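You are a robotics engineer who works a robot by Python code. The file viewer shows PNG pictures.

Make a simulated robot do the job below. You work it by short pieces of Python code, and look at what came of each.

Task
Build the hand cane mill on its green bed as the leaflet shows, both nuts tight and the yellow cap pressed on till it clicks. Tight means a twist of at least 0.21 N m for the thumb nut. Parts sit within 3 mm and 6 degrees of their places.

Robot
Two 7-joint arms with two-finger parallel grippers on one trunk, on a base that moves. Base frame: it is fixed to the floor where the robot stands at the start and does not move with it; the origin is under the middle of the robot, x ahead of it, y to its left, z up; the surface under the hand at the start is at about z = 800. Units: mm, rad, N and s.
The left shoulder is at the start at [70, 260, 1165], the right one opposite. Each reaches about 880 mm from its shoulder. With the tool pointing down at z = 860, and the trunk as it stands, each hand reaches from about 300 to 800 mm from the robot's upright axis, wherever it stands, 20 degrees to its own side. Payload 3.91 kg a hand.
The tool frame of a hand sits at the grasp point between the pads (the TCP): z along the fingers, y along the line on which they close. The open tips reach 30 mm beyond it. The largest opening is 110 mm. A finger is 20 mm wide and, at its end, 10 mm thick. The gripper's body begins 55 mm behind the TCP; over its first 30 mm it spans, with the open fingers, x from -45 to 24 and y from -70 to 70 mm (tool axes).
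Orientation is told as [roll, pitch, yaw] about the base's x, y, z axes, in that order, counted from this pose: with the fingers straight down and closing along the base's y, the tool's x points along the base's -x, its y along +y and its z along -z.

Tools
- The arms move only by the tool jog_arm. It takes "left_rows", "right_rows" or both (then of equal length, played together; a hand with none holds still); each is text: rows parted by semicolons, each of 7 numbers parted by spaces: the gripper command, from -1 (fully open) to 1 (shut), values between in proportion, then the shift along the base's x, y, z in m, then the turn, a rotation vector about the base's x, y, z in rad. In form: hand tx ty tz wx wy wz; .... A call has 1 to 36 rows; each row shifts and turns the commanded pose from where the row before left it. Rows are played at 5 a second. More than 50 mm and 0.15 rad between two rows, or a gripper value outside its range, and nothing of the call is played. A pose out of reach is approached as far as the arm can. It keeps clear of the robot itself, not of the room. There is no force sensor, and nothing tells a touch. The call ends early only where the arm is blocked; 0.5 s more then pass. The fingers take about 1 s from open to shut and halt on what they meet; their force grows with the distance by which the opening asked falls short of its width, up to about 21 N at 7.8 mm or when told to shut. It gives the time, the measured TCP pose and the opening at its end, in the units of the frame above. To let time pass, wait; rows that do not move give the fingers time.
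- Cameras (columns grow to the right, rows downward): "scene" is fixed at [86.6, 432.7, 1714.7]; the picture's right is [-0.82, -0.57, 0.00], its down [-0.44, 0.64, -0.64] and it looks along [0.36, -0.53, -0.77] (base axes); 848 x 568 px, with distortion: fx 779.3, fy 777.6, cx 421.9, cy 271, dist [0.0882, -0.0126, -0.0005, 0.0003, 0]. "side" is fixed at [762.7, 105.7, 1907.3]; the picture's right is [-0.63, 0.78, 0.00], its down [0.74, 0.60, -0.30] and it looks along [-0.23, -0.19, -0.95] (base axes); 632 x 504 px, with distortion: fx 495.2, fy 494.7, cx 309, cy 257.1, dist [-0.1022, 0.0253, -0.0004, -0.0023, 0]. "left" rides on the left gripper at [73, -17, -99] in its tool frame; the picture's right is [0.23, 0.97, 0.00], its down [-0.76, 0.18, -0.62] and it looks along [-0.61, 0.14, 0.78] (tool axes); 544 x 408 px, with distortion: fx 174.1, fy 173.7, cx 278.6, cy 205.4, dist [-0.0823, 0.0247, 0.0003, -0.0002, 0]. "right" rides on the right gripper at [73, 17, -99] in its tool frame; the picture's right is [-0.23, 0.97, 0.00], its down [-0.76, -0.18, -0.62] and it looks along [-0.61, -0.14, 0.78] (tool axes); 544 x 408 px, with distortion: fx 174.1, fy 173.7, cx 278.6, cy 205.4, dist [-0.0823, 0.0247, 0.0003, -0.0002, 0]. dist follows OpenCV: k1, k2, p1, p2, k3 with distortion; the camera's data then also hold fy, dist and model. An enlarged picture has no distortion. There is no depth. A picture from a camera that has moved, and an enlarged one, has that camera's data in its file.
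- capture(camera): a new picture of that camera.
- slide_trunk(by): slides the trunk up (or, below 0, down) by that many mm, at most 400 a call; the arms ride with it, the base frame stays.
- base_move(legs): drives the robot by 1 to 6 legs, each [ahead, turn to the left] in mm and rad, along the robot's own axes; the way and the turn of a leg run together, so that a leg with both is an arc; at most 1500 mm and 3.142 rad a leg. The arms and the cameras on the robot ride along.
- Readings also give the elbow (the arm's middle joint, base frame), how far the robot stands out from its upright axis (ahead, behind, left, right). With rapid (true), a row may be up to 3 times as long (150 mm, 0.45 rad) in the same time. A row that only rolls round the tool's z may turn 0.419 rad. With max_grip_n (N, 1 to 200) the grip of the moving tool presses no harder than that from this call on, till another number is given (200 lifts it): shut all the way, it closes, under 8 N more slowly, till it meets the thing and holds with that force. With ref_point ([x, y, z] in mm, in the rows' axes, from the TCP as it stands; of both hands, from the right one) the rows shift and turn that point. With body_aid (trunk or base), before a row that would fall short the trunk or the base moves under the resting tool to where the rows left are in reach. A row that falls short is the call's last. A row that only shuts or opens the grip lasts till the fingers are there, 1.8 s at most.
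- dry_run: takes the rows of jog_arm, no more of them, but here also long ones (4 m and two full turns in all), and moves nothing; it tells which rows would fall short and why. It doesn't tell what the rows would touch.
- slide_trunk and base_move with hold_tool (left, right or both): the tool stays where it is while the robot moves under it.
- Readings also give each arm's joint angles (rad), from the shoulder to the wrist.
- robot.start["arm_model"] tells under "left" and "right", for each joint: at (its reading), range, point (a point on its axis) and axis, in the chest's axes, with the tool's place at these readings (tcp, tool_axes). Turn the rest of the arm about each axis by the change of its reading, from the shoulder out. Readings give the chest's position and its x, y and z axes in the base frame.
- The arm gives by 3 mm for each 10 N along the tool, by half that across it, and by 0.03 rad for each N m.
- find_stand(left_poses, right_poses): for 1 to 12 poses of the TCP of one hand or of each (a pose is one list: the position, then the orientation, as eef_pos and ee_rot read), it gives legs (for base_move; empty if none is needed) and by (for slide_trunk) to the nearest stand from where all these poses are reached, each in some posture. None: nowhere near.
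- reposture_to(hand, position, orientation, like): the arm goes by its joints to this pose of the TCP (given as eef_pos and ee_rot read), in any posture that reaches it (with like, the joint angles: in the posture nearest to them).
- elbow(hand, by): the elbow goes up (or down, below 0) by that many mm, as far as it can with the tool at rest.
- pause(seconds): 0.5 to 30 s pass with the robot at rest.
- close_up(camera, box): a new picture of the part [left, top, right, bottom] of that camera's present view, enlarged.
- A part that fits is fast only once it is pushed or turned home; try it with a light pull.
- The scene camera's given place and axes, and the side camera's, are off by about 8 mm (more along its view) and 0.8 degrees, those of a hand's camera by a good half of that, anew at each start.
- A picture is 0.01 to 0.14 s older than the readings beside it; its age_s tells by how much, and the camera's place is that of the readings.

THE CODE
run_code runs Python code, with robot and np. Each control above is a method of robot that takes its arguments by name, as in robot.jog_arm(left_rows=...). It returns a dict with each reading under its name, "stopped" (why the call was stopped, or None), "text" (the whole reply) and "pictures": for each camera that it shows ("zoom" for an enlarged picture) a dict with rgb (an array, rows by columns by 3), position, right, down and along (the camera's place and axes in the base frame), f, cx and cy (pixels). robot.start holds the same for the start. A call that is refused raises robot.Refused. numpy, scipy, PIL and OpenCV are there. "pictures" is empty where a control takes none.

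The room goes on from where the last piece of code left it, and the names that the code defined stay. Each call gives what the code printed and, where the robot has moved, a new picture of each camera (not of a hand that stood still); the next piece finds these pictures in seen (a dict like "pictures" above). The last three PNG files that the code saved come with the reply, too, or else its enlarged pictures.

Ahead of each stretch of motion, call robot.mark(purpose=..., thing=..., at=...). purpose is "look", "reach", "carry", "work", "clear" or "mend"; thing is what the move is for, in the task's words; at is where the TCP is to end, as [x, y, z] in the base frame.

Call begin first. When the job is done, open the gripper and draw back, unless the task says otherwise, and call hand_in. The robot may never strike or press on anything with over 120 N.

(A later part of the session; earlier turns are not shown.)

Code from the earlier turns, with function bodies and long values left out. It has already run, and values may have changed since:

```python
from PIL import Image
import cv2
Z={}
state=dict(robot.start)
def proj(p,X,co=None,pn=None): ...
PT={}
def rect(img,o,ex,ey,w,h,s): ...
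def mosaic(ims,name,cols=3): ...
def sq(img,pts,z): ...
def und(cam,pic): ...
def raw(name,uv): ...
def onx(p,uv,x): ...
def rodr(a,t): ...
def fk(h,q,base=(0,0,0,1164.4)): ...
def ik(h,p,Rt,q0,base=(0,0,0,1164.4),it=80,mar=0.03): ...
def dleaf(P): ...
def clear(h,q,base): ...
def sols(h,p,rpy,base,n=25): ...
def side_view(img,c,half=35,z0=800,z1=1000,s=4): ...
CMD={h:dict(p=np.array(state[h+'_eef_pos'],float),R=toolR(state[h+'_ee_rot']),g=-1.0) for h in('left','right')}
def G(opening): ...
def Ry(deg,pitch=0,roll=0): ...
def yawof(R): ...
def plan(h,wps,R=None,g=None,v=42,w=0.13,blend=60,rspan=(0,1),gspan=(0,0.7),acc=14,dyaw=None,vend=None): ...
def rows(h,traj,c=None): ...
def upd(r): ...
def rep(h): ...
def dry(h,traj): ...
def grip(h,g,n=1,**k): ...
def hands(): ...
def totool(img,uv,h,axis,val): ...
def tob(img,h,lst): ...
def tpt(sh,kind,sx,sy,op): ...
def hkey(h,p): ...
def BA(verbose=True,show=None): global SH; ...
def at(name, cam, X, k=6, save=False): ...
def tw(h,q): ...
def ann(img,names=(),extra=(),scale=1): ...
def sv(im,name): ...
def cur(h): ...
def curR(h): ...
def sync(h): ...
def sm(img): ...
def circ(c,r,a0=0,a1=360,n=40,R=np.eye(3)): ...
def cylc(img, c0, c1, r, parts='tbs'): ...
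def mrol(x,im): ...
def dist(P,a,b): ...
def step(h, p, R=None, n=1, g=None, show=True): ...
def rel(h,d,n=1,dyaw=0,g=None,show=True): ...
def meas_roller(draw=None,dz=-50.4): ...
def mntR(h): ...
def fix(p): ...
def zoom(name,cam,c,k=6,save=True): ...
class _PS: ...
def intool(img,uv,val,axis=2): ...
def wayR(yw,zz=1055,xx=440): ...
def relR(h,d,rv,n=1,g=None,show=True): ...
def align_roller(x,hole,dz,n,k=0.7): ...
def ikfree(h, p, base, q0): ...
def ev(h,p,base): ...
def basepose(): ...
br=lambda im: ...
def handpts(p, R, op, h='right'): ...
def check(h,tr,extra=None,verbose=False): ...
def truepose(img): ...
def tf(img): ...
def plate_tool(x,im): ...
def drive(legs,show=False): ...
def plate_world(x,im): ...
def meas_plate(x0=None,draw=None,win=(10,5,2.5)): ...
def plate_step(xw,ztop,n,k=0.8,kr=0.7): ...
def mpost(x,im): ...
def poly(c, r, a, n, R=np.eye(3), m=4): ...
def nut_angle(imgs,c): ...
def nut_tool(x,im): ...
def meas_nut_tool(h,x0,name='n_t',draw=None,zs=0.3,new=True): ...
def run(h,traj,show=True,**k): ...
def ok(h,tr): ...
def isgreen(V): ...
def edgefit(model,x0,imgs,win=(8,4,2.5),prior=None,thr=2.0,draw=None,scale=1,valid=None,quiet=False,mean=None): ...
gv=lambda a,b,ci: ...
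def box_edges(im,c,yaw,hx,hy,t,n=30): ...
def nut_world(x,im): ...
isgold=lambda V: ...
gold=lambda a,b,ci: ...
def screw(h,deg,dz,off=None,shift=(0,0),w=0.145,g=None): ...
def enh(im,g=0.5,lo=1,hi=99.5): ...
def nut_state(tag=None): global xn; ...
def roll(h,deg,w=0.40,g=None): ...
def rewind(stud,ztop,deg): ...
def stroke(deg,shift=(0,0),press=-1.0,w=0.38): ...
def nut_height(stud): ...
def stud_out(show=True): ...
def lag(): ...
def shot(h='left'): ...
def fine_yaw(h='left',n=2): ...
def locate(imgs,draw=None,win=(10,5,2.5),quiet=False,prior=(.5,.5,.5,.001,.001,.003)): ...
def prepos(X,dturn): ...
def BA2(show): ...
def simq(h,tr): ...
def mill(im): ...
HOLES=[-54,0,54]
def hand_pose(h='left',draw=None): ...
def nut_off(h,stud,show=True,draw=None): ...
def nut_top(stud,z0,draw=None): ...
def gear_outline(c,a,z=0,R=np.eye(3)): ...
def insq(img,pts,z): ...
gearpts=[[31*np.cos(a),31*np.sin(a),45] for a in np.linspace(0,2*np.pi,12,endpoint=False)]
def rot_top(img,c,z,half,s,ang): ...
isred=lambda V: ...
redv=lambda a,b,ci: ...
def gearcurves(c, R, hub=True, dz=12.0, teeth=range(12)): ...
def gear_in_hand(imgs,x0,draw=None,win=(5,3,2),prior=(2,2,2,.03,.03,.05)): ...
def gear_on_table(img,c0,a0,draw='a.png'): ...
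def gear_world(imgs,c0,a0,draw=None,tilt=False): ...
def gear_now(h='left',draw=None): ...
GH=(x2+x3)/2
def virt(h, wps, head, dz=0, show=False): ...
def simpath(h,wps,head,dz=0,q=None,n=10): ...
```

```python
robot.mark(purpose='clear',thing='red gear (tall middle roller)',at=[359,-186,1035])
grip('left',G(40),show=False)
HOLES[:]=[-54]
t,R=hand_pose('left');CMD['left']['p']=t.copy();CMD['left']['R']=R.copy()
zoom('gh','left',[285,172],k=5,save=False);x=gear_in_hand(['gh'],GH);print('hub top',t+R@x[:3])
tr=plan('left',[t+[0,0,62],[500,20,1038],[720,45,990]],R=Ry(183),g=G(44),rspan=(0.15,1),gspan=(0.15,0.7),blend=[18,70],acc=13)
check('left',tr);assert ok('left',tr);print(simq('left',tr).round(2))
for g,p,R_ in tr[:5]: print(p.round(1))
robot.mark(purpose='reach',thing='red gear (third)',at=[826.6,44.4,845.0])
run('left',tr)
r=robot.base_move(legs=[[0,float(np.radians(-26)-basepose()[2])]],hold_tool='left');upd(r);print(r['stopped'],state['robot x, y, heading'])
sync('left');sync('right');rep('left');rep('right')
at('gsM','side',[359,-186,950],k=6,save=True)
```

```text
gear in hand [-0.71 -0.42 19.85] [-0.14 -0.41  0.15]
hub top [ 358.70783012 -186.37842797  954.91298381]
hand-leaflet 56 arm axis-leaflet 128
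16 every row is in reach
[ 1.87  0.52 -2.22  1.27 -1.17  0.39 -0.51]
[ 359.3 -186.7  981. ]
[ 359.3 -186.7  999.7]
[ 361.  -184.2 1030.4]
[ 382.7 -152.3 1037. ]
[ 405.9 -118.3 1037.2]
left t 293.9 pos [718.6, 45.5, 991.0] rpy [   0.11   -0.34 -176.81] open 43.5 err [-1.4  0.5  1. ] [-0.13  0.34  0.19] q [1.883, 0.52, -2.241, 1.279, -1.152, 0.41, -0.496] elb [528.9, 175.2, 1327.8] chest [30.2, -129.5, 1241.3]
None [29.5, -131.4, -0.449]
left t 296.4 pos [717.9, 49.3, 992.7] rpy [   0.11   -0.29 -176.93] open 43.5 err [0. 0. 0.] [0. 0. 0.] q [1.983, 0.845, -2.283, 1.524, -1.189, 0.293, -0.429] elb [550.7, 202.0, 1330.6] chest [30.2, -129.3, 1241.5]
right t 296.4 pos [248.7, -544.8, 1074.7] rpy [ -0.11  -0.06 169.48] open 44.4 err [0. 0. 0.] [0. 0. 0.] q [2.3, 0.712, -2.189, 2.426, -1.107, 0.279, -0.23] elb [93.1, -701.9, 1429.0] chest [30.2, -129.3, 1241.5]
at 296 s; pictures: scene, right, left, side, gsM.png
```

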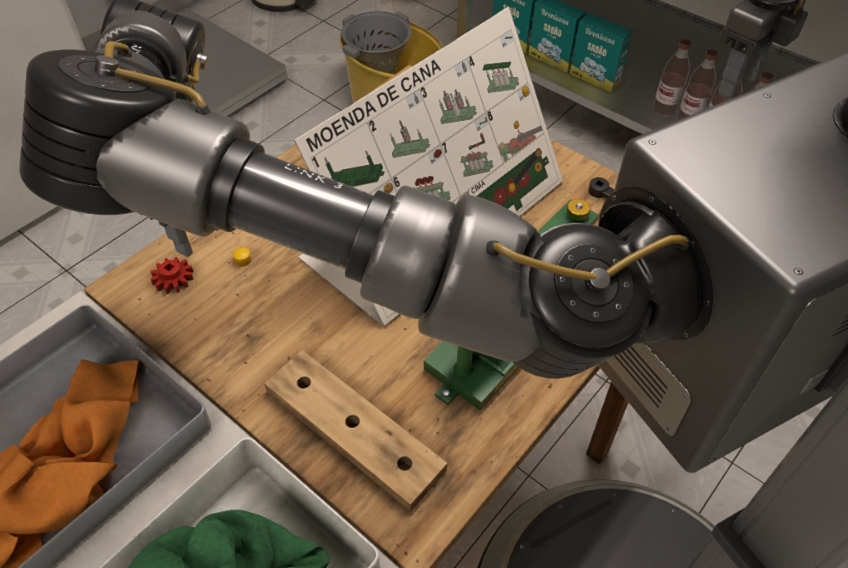

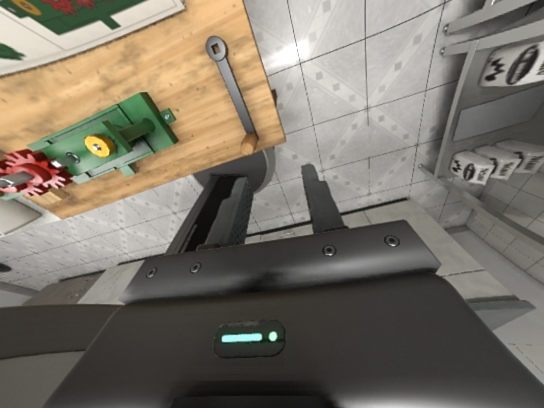

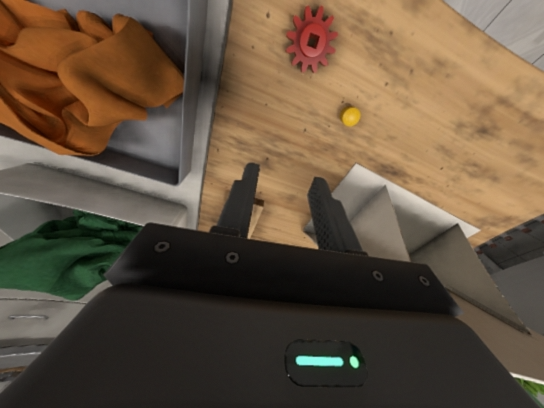

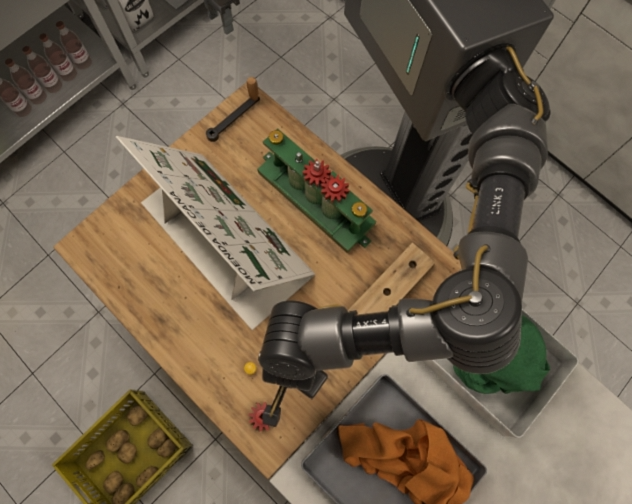

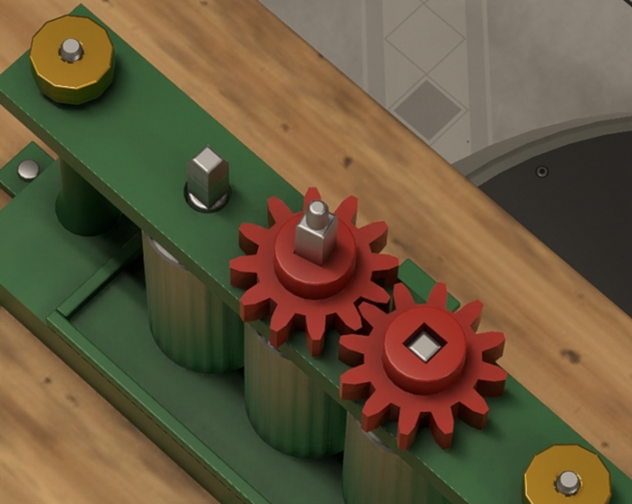

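```python
xL=gear_world(['gsM'],[363.7,-132.1,955.1],-4.6);xM=gear_world(['gsM'],[359,-186.3,955.1],10.1)
at('cp1','left',PT['CAP'],k=6);at('gb0','left',PT['GB'],k=6)
xg=gear_on_table('gb0',PT['GB'],2.3,draw=None)
tr=plan('left',[[815,45,935],[xg[0],xg[1],880]],R=Ry(180+np.degrees(xg[3])),g=G(42),blend=50,acc=12)
check('left',tr);assert ok('left',tr);run('left',tr)
at('gb1','left',PT['GB'],k=5)
xg=gear_on_table('gb1',xg,np.degrees(xg[3]))
t,R=truepose('gb1');print(t,yawof(R))
at('cp2','left',PT['CAP'],k=6);at('cp3','scene',PT['CAP'],k=6)
```

```text
gear [ 363.64 -132.38  955.15] -4.71
gear [ 358.81 -186.52  955.12] 9.94
gear [826.83  44.93 825.7 ] 1.26
hand-leaflet 82 arm axis-leaflet 154
8 every row is in reach
left t 298.5 pos [824.6, 40.8, 880.9] rpy [   0.      0.   -178.82] open 42.1 err [-2.2 -4.1  0.9] [ 0.   -0.   -0.08] q [1.534, 0.492, -2.311, 0.55, -1.08, 0.604, -0.873] elb [584.4, 67.0, 1209.0] chest [29.7, -129.4, 1240.0]
gear [825.69  44.16 826.11] 1.21
[825.43276396  40.85022345 881.1       ] [  -0.02092031   -0.04702362 -178.76642075]
at 299 s; pictures: scene, left, side, a.png
```

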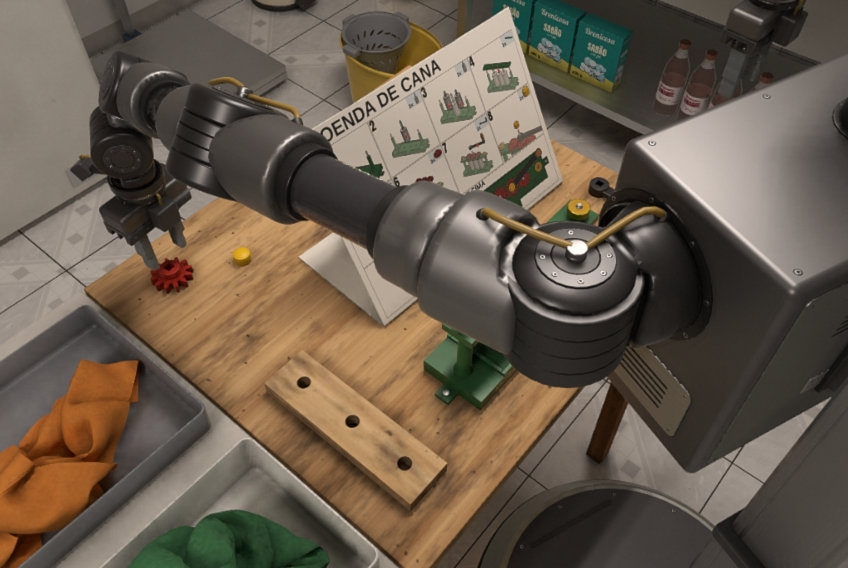

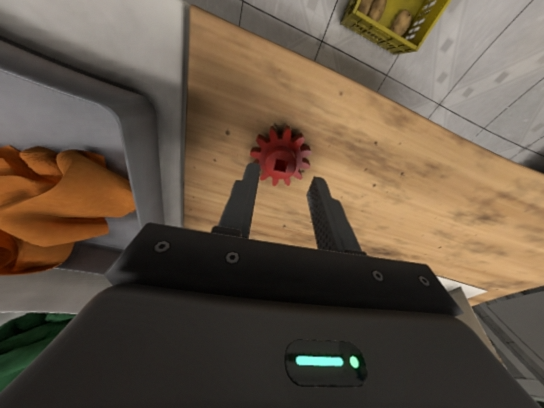

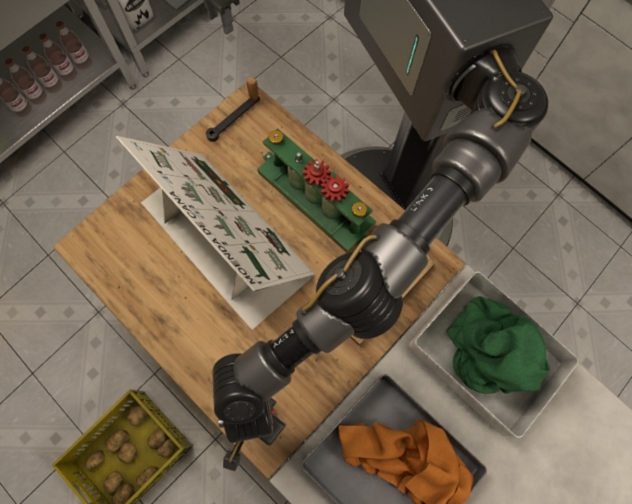

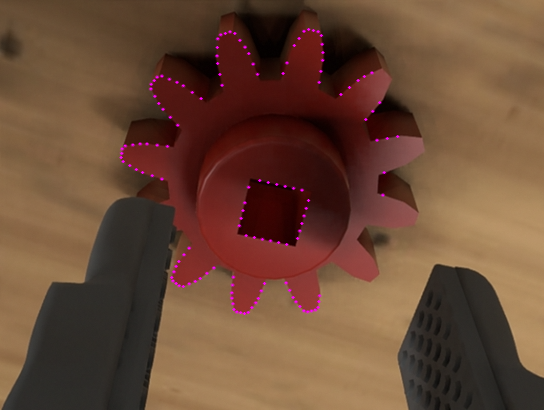

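```python
CMD['left']['p']=t.copy();CMD['left']['R']=R.copy()
tr=plan('left',[[xg[0],t[1]+0.75*(xg[1]-t[1]),845.6]],R=Ry(180+np.degrees(xg[3])),g=G(42),v=25,acc=10)
assert ok('left',tr);run('left',tr)
zoom('gh','left',[285,172],k=5,save=False);x=gear_in_hand(['gh'],[0,0,19,0,0,0],win=(10,5,2.5),draw='a.png')
if abs(x[0])<2 and abs(x[1])<2.5 and 17.3<x[2]<21.5:
    grip('left',1.0)
    zoom('gh','left',[285,172],k=5,save=False);GH=gear_in_hand(['gh'],x*[1,0,1,1,1,1],win=(8,4,2),draw='a.png')
```

```text
4 every row is in reach
left t 299.7 pos [824.9, 46.3, 843.5] rpy [   0.      0.11 -178.76] open 42.2 err [-0.8  3.  -2.1] [ 0.   -0.11  0.03] q [1.442, 0.452, -2.374, 0.44, -0.988, 0.682, -0.845] elb [578.1, 55.2, 1174.8] chest [28.5, -131.2, 1240.5]
gear in hand [ 0.25  1.91 18.1 ] [ 0.2  -0.17  0.1 ]
left t 300.5 pos [825.0, 45.8, 843.7] rpy [   0.      0.11 -178.76] open 29.2 err [-0.7  2.5 -1.9] [ 0.   -0.11  0.03] q [1.442, 0.452, -2.372, 0.442, -0.988, 0.681, -0.846] elb [582.1, 53.0, 1172.4] chest [28.4, -131.3, 1240.5]
gear in hand [ 0.05  0.01 18.21] [ 0.04 -0.2  -0.08]
at 301 s; pictures: scene, left, side, a.png
```

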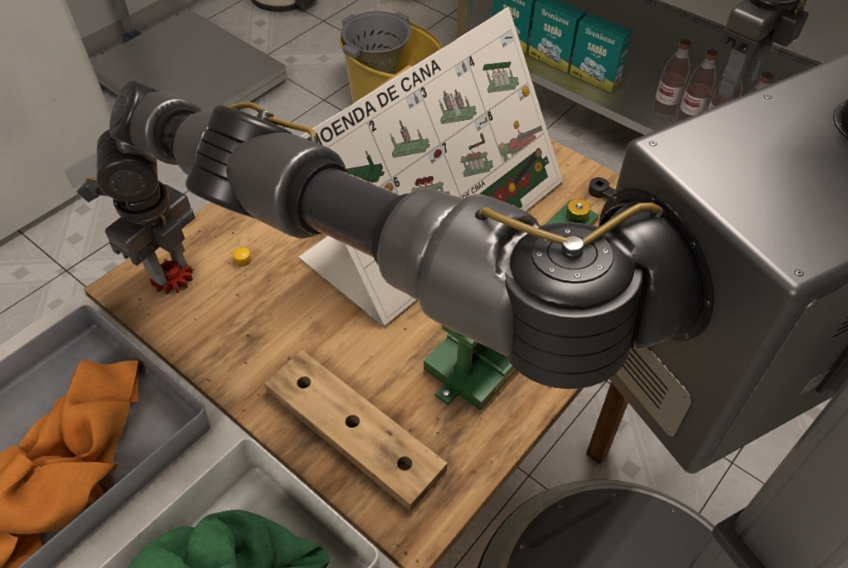

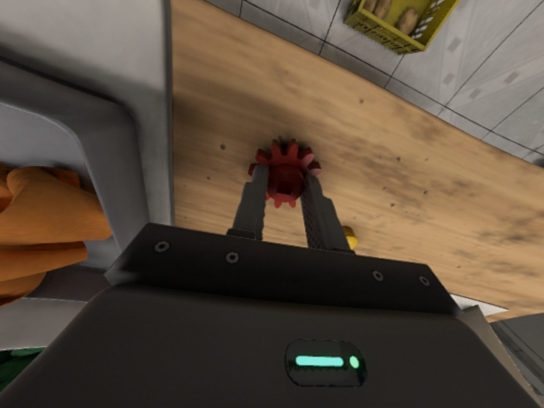

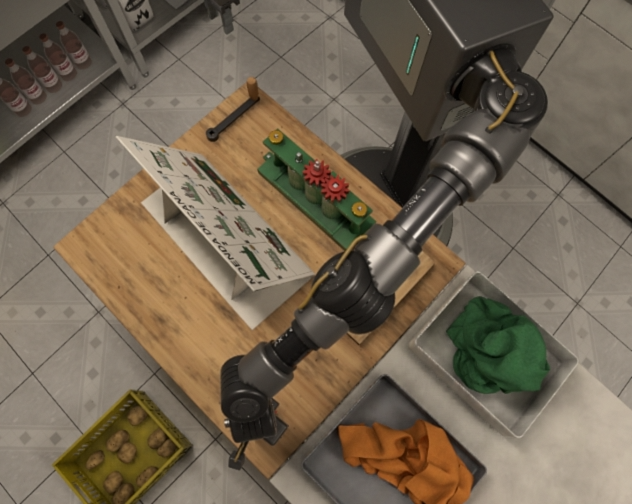

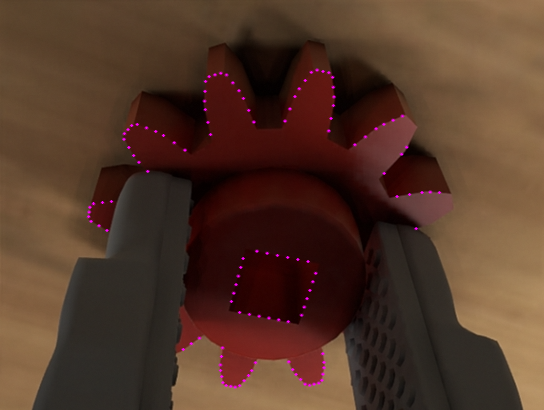

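```python
TR=np.array([354.65,-239.8,952.6]);Rt=Ry(175.1)
robot.mark(purpose='carry',thing='red gear (right short roller)',at=[354.6,-239.8,973.0])
sync('left');p0=CMD['left']['p']
end=TR+[0,0,12]-Rt@(GH[:3]+[0,0,26]);print(end)
tr=plan('left',[p0+[-4,0,90],[720,45,1010],[540,15,1050],[470,-120,1050],[365,-240,1048],end],R=Rt,blend=[50,70,70,70,25],acc=12)
check('left',tr,gearpts);assert ok('left',tr);print(simq('left',tr).round(2))
print(min(np.hypot(max(np.linalg.norm(p[:2]-[359,-186.3])-37,0),max(p[2]-44-985,0)) for g,p,R_ in tr))
run('left',tr)
t,R,bot,ang=gear_now(draw='b.png')
zoom('gh','left',[285,172],k=5,save=False);at('gs','side',tw('left',[0,0,40]),k=6);at('gr','right',tw('left',[0,0,45]),k=6)
x1=gear_in_hand(['gh'],GH);x2=gear_in_hand(['gh','gs'],x1,draw='a.png')
Image.fromarray(Z['gr']['rgb']).save('c.png')
```

```text
[ 354.60285296 -239.78159251 1008.8087589 ]
hand-leaflet 53 arm axis-leaflet 127
21 every row is in reach
[ 1.85  0.05 -1.75  2.27 -1.27  0.11  1.01]
16.25027277007429
left t 305.1 pos [355.7, -240.3, 1009.2] rpy [  0.06  -0.4  174.98] open 29.2 err [ 1.1 -0.5  0.4] [-0.02  0.4  -0.12] q [1.963, 0.031, -1.874, 2.269, -1.096, 0.126, 1.0] elb [515.2, -96.4, 1375.2] chest [28.7, -130.3, 1241.2]
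tcp [ 356.56 -240.38 1009.48] [ -0.01  -0.34 175.01] gear bottom [ 356.26 -240.34  965.27] angle -4.91 axis [ 0.54 -0.1 ]
gear in hand [ 0.12 -0.04 18.09] [ 0.03 -0.1  -0.13]
gear in hand [ 0.12 -0.04 18.09] [ 0.04 -0.1  -0.13]
at 305 s; pictures: scene, left, side, b.png, a.png, c.png
```

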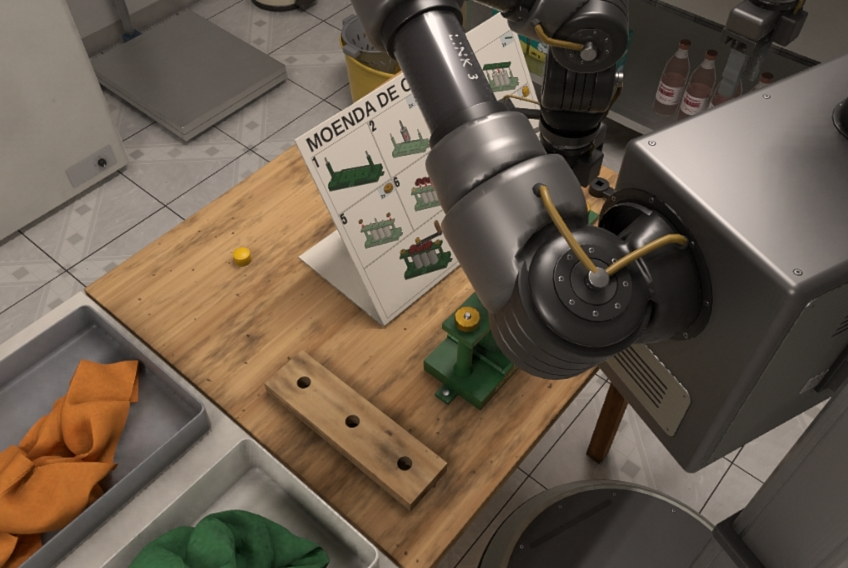

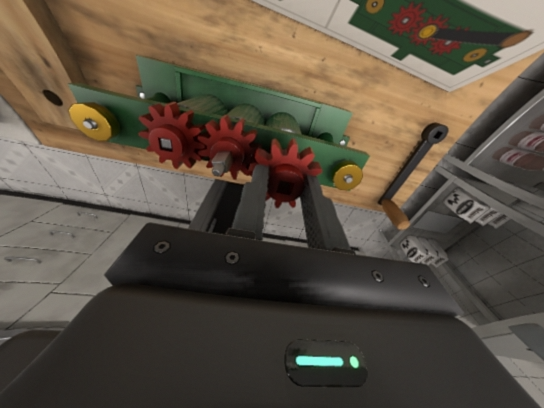

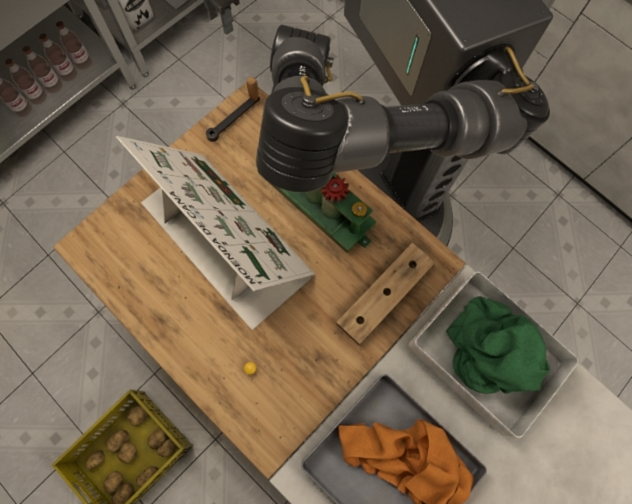

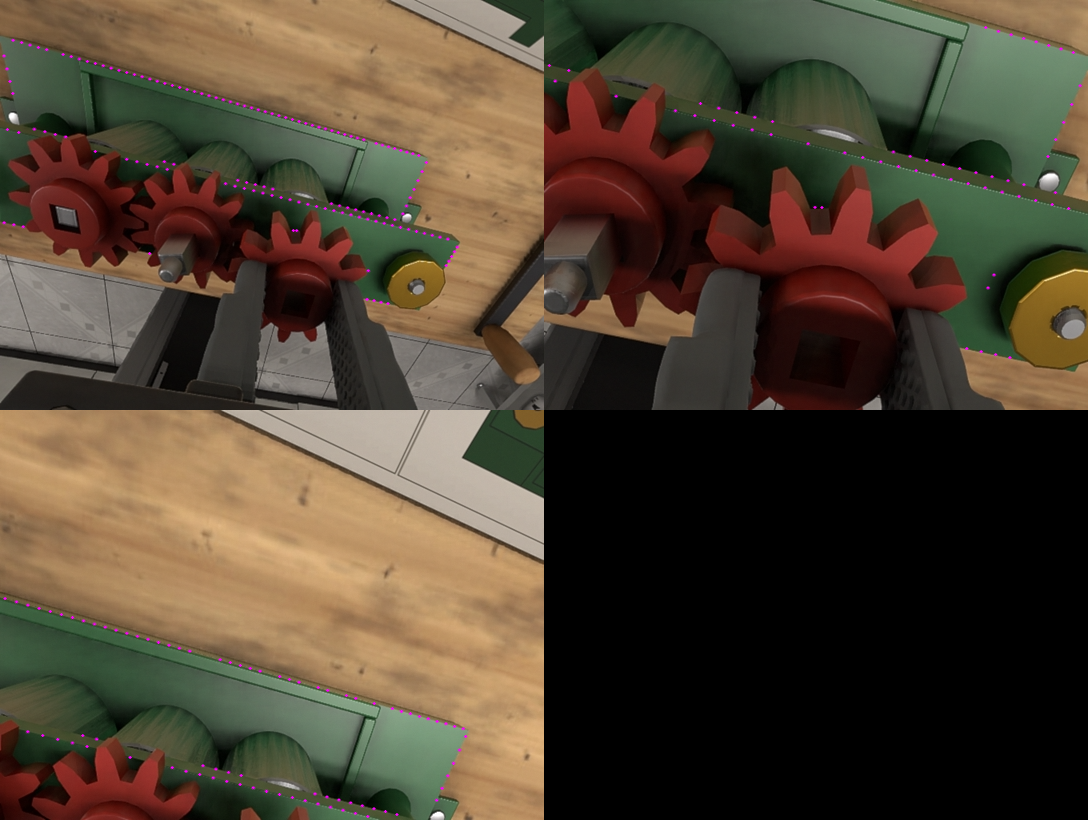

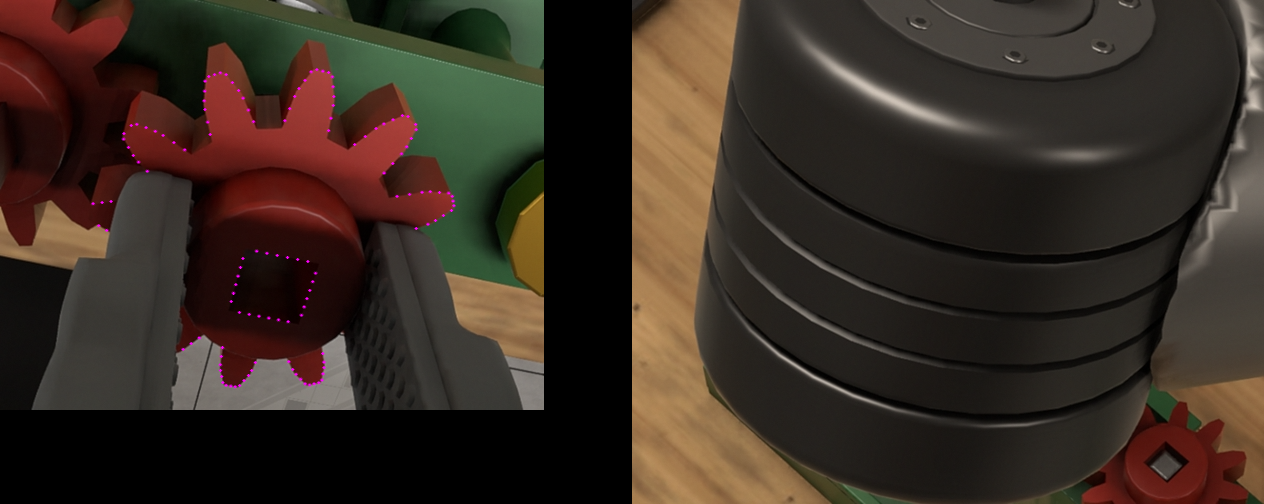

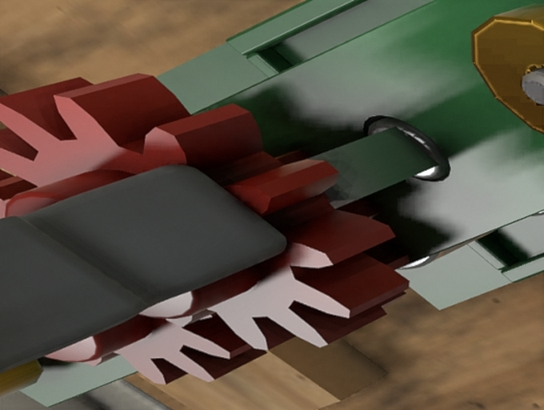

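```python
GH=x1.copy()
gear_world(['nb','nc'],xM[:3],9.9);gear_world(['nb'],xL[:3],-4.7)
e=TR-bot
rel('left',[0.7*e[0],0.7*e[1],954.2-bot[2]],n=3)
t,R,bot,ang=gear_now()
e=TR-bot
if np.linalg.norm(e[:2])<1.2:
    rel('left',[0.6*e[0],0.6*e[1],945.5-bot[2]],n=3)
    t,R,bot,ang=gear_now()
zoom('gh','left',[270,165],k=4,save=True);x=gear_in_hand(['gh'],GH)
```

```text
gear [ 359.02 -186.34  955.21] 9.95
gear [ 363.85 -132.19  955.13] -4.58
left t 306.0 pos [354.2, -238.4, 998.8] rpy [  0.06  -0.4  174.98] open 29.2 err [0.7 1.  1.1] [-0.02  0.4  -0.12] q [1.937, 0.023, -1.89, 2.267, -1.098, 0.094, 1.002] elb [519.8, -100.7, 1366.5] chest [28.8, -130.1, 1241.2]
tcp [ 355.47 -239.    998.66] [  0.    -0.35 175.  ] gear bottom [ 355.28 -238.93  954.57] angle -4.87 axis [ 0.44 -0.06]
left t 307.0 pos [354.8, -240.3, 989.6] rpy [  0.06  -0.4  174.98] open 29.2 err [ 1.7 -0.4  0.9] [-0.02  0.4  -0.12] q [1.913, 0.014, -1.906, 2.26, -1.098, 0.07, 0.997] elb [522.0, -106.0, 1358.9] chest [28.7, -130.2, 1241.2]
tcp [ 354.8  -240.17  988.79] [ -0.06  -0.37 174.97] gear bottom [ 354.59 -240.05  944.7 ] angle -4.9 axis [ 0.46 -0.13]
gear in hand [ 0.12 -0.02 18.06] [ 0.14  0.08 -0.1 ]
at 307 s; pictures: scene, left, side, gh.png
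```

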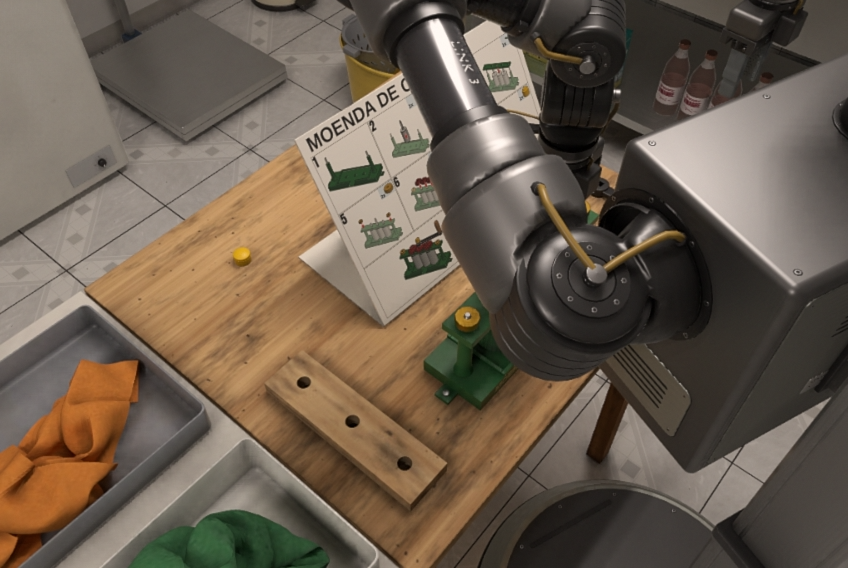

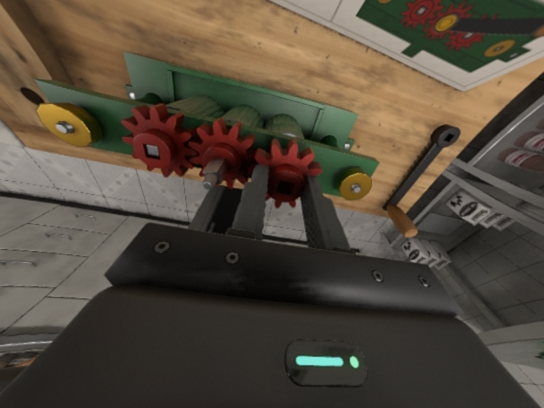

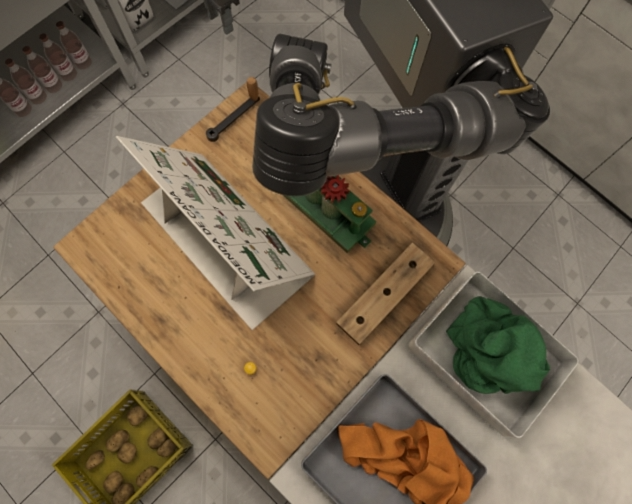

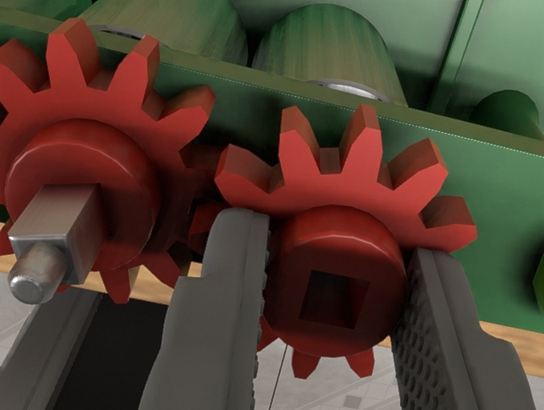

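```python
rel('left',[-0.15,0,-6],n=2)
t,R,bot,ang=gear_now()
zoom('gh','left',[285,172],k=5,save=False);x=gear_in_hand(['gh'],GH)
if abs(x[2]-GH[2])<0.5 and bot[2]<940.0 and abs(x[4])<0.015 and abs(x[3])<0.015:
    e=np.array([354.3,-240.2,0])-bot
    rel('left',[0.5*e[0],0.5*e[1],928.6-bot[2]],n=3)
    t,R,bot,ang=gear_now()
zoom('gh','left',[270,165],k=4,save=True);x=gear_in_hand(['gh'],GH)
at('cr0','right',[320,-492,830],k=2.5,save=True)
at('cr1','left',[320,-492,830],k=3,save=True)
```

```text
left t 307.7 pos [355.6, -239.6, 983.6] rpy [  0.06  -0.4  174.98] open 29.2 err [2.6 0.3 0.9] [-0.02  0.4  -0.12] q [1.901, 0.01, -1.915, 2.255, -1.1, 0.058, 0.991] elb [518.9, -105.9, 1352.7] chest [28.8, -130.2, 1241.2]
tcp [ 355.42 -240.    983.93] [ -0.05  -0.38 174.98] gear bottom [ 355.21 -239.89  939.84] angle -4.89 axis [ 0.47 -0.12]
gear in hand [ 0.1  -0.02 18.11] [ 0.04 -0.12 -0.14]
left t 308.5 pos [353.3, -240.9, 973.8] rpy [  0.    -0.23 174.98] open 29.2 err [ 0.8 -0.8  2.4] [ 0.02  0.23 -0.12] q [1.878, 0.002, -1.93, 2.248, -1.101, 0.028, 0.991] elb [522.9, -110.9, 1344.6] chest [28.8, -130.0, 1241.3]
tcp [ 354.43 -240.21  973.5 ] [ -0.07  -0.19 174.98] gear bottom [ 354.36 -240.1   929.41] angle -4.9 axis [ 0.28 -0.12]
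gear in hand [ 0.08 -0.04 17.98] [ 0.11  0.58 -0.13]
at 308 s; pictures: scene, left, side, gh.png, cr0.png, cr1.png
```

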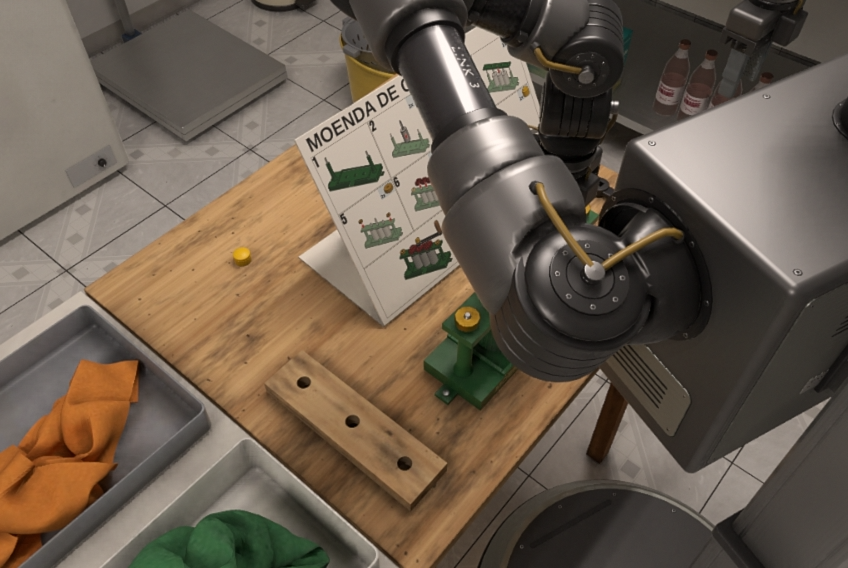

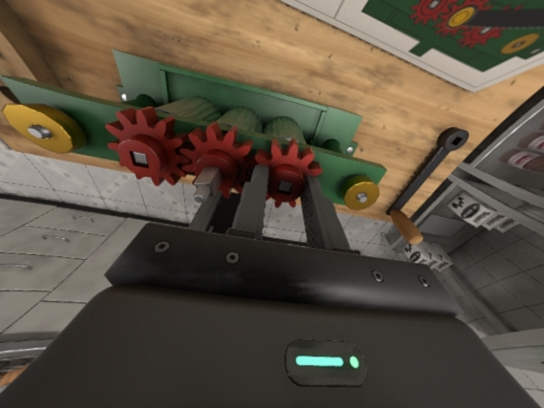

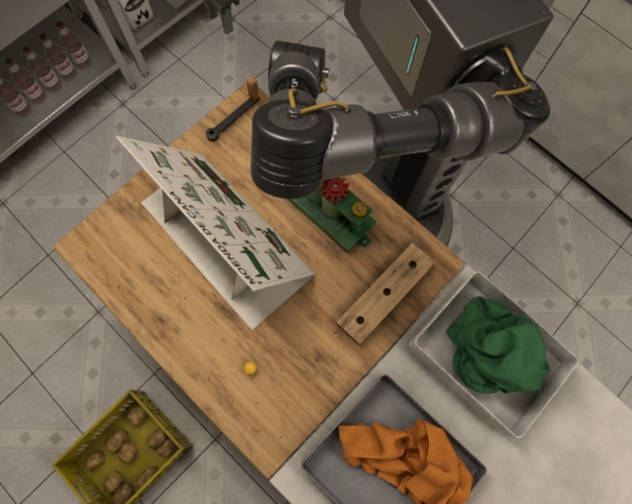

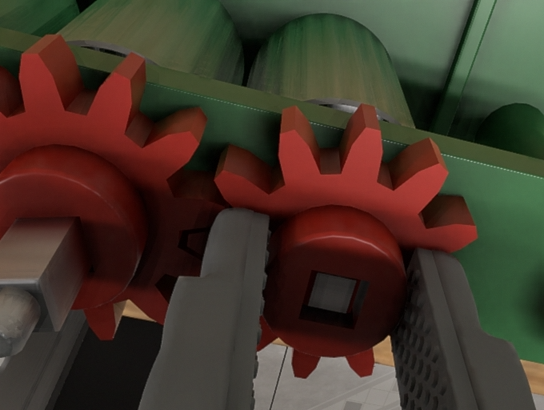

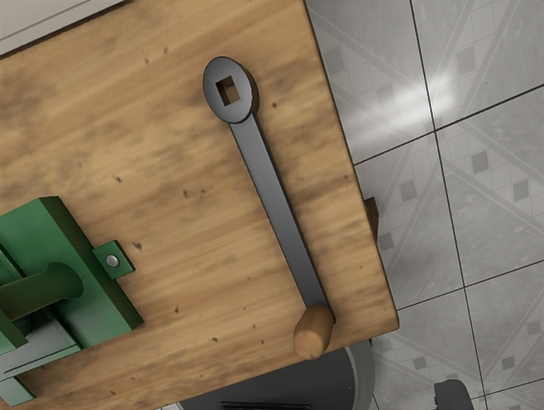

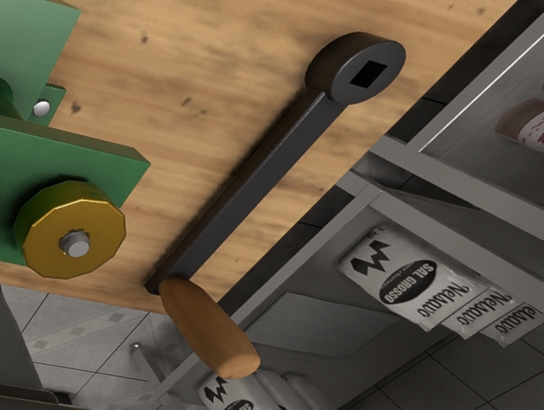

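```python
at('k1','right',[375,-497,815],k=6);at('k2','left',[375,-497,815],k=6);at('k3','side',[320,-492,830],k=6);at('k4','left',[265,-487,840],k=6)
mosaic([ann('k1',['K']),ann('k2',['K']),ann('k3',['K','Kh']),ann('k4',['Kh'])],'a.png',2)
def crop(img,X,h=70,s=4):
    u,v=proj(img,X);I=Z[img]['rgb'];M=np.array([[s,0,s*(h-u)],[0,s,s*(h-v)]]);return cv2.warpAffine(I,M,(2*h*s,2*h*s),flags=cv2.INTER_CUBIC)
at('cp4','side',PT['CAP'],k=6)
mosaic([crop(i,PT['CAP']-[0,0,8],h=75,s=3) for i in('cp1','cp3','cp4')],'b.png',3)
```

```text
at 308 s; pictures: a.png, b.png
```

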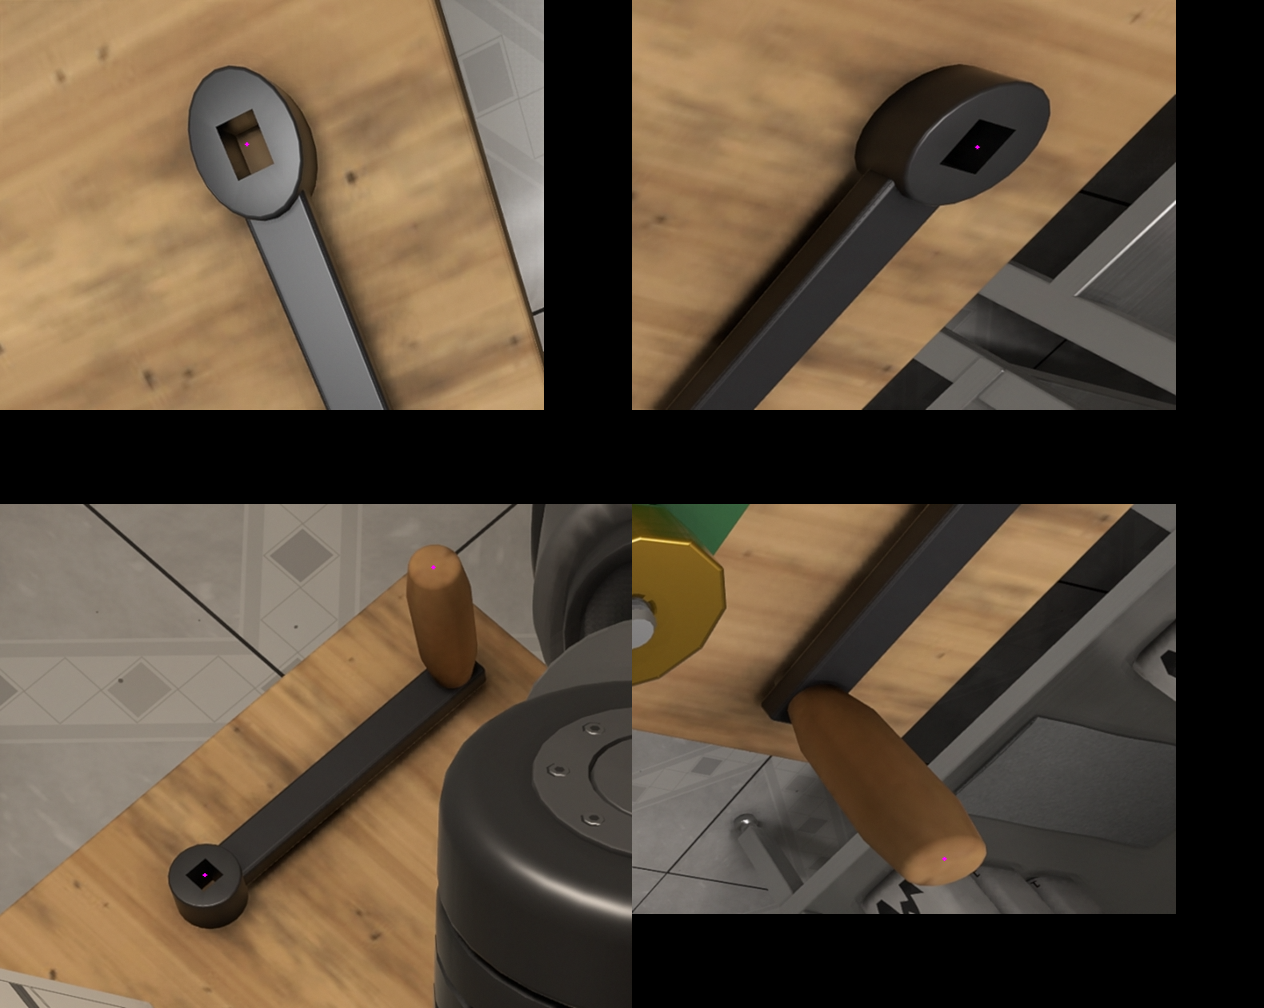

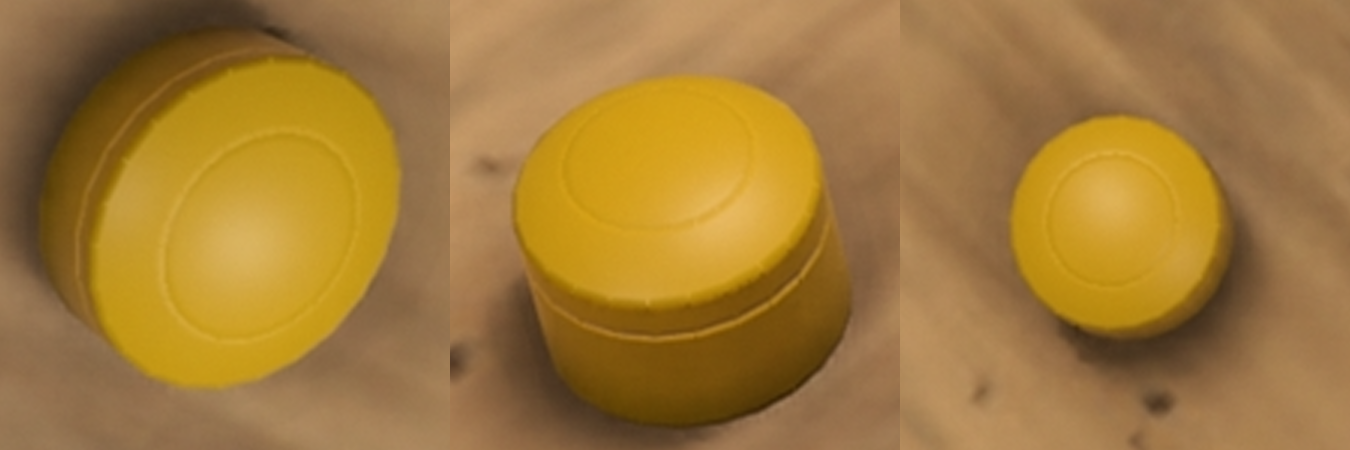

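```python
at('r1','right',[350,-300,900],k=3);locate(['r1','cr0'])
def line(a,b,n=12): return np.linspace(a,b,n)
def crank_curves(c,R,w=9.0,dz=4.0,hs=5.8,span=(20,125),rim=True):
    # c: hub top centre, R: x from hub to handle, z up
    o=poly(c,hs,0,4,R,m=6)
    if rim: o.append(circ(c,14.9,0,360,40,R))
    for s in(1,-1): o.append(c+line([span[0],s*w,-dz],[span[1],s*w,-dz])@R.T)
    return o
Rk=lambda yaw,pitch=0,roll=0: rodr([0,0,1],yaw)@rodr([0,1,0],pitch)@rodr([1,0,0],roll)
def model(x,im): return crank_curves(x[:3],Rk(x[3],x[4]),x[5],x[6],x[7])
xk=edgefit(model,[388.5,-498.6,818.4,np.radians(175.3),0,8.7,4,5.8],['k1','k2','k3','k4'],win=(6,3,2),prior=[2,2,2,.05,.05,1,3,.5],draw='a.png')
print(np.degrees(xk[3:5]))
```

```text
located [ 249.31 -544.79 1073.96] [ -0.06  -0.12 169.53] corr [ 0.41  0.11 -0.74] [-0.04  0.07  0.05]
fit [ 388.48 -498.86  818.31    3.05    0.      9.4     4.69    5.8 ] n 213 med 0.33
[174.73654131   0.09674329]
at 308 s; pictures: a.png
```

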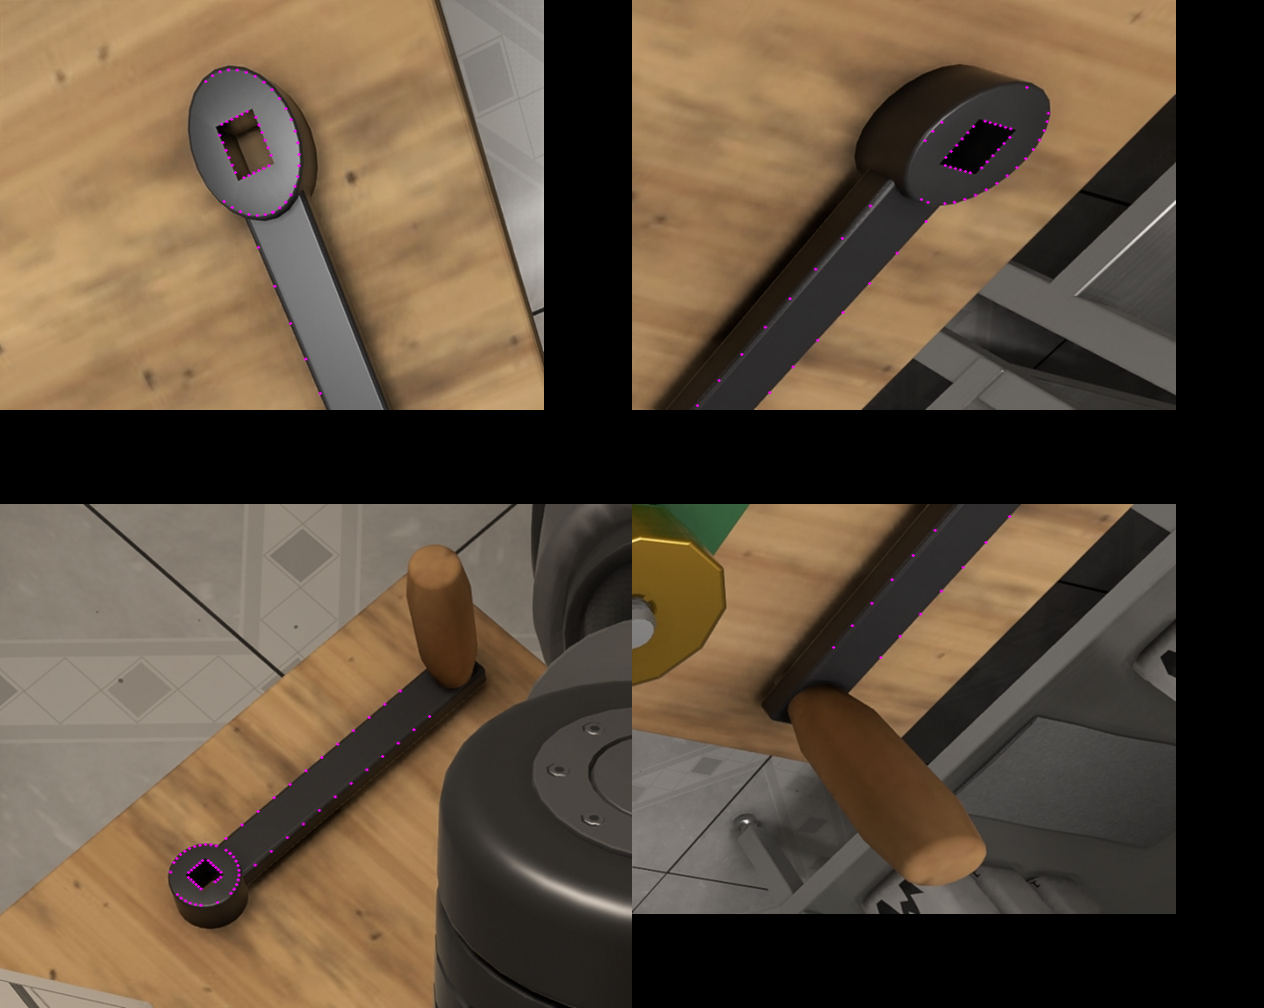

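```python
at('k5','right',[245,-486,830],k=6)
X=[240,-485.5,812]
mosaic([enh(crop(i,X,h=50,s=6)) for i in('k3','k4','k5')],'a.png',3)
X2=[372,-497.5,810]
mosaic([enh(crop(i,X2,h=60,s=5)) for i in('k3','k2','k1')],'b.png',3)
for i in('k3','k4','k5'): print(proj(i,X))
```

```text
[453.45218275 167.47016089]
[178.13312543 196.73630723]
[284.61215541 210.64520783]
at 308 s; pictures: a.png, b.png
```

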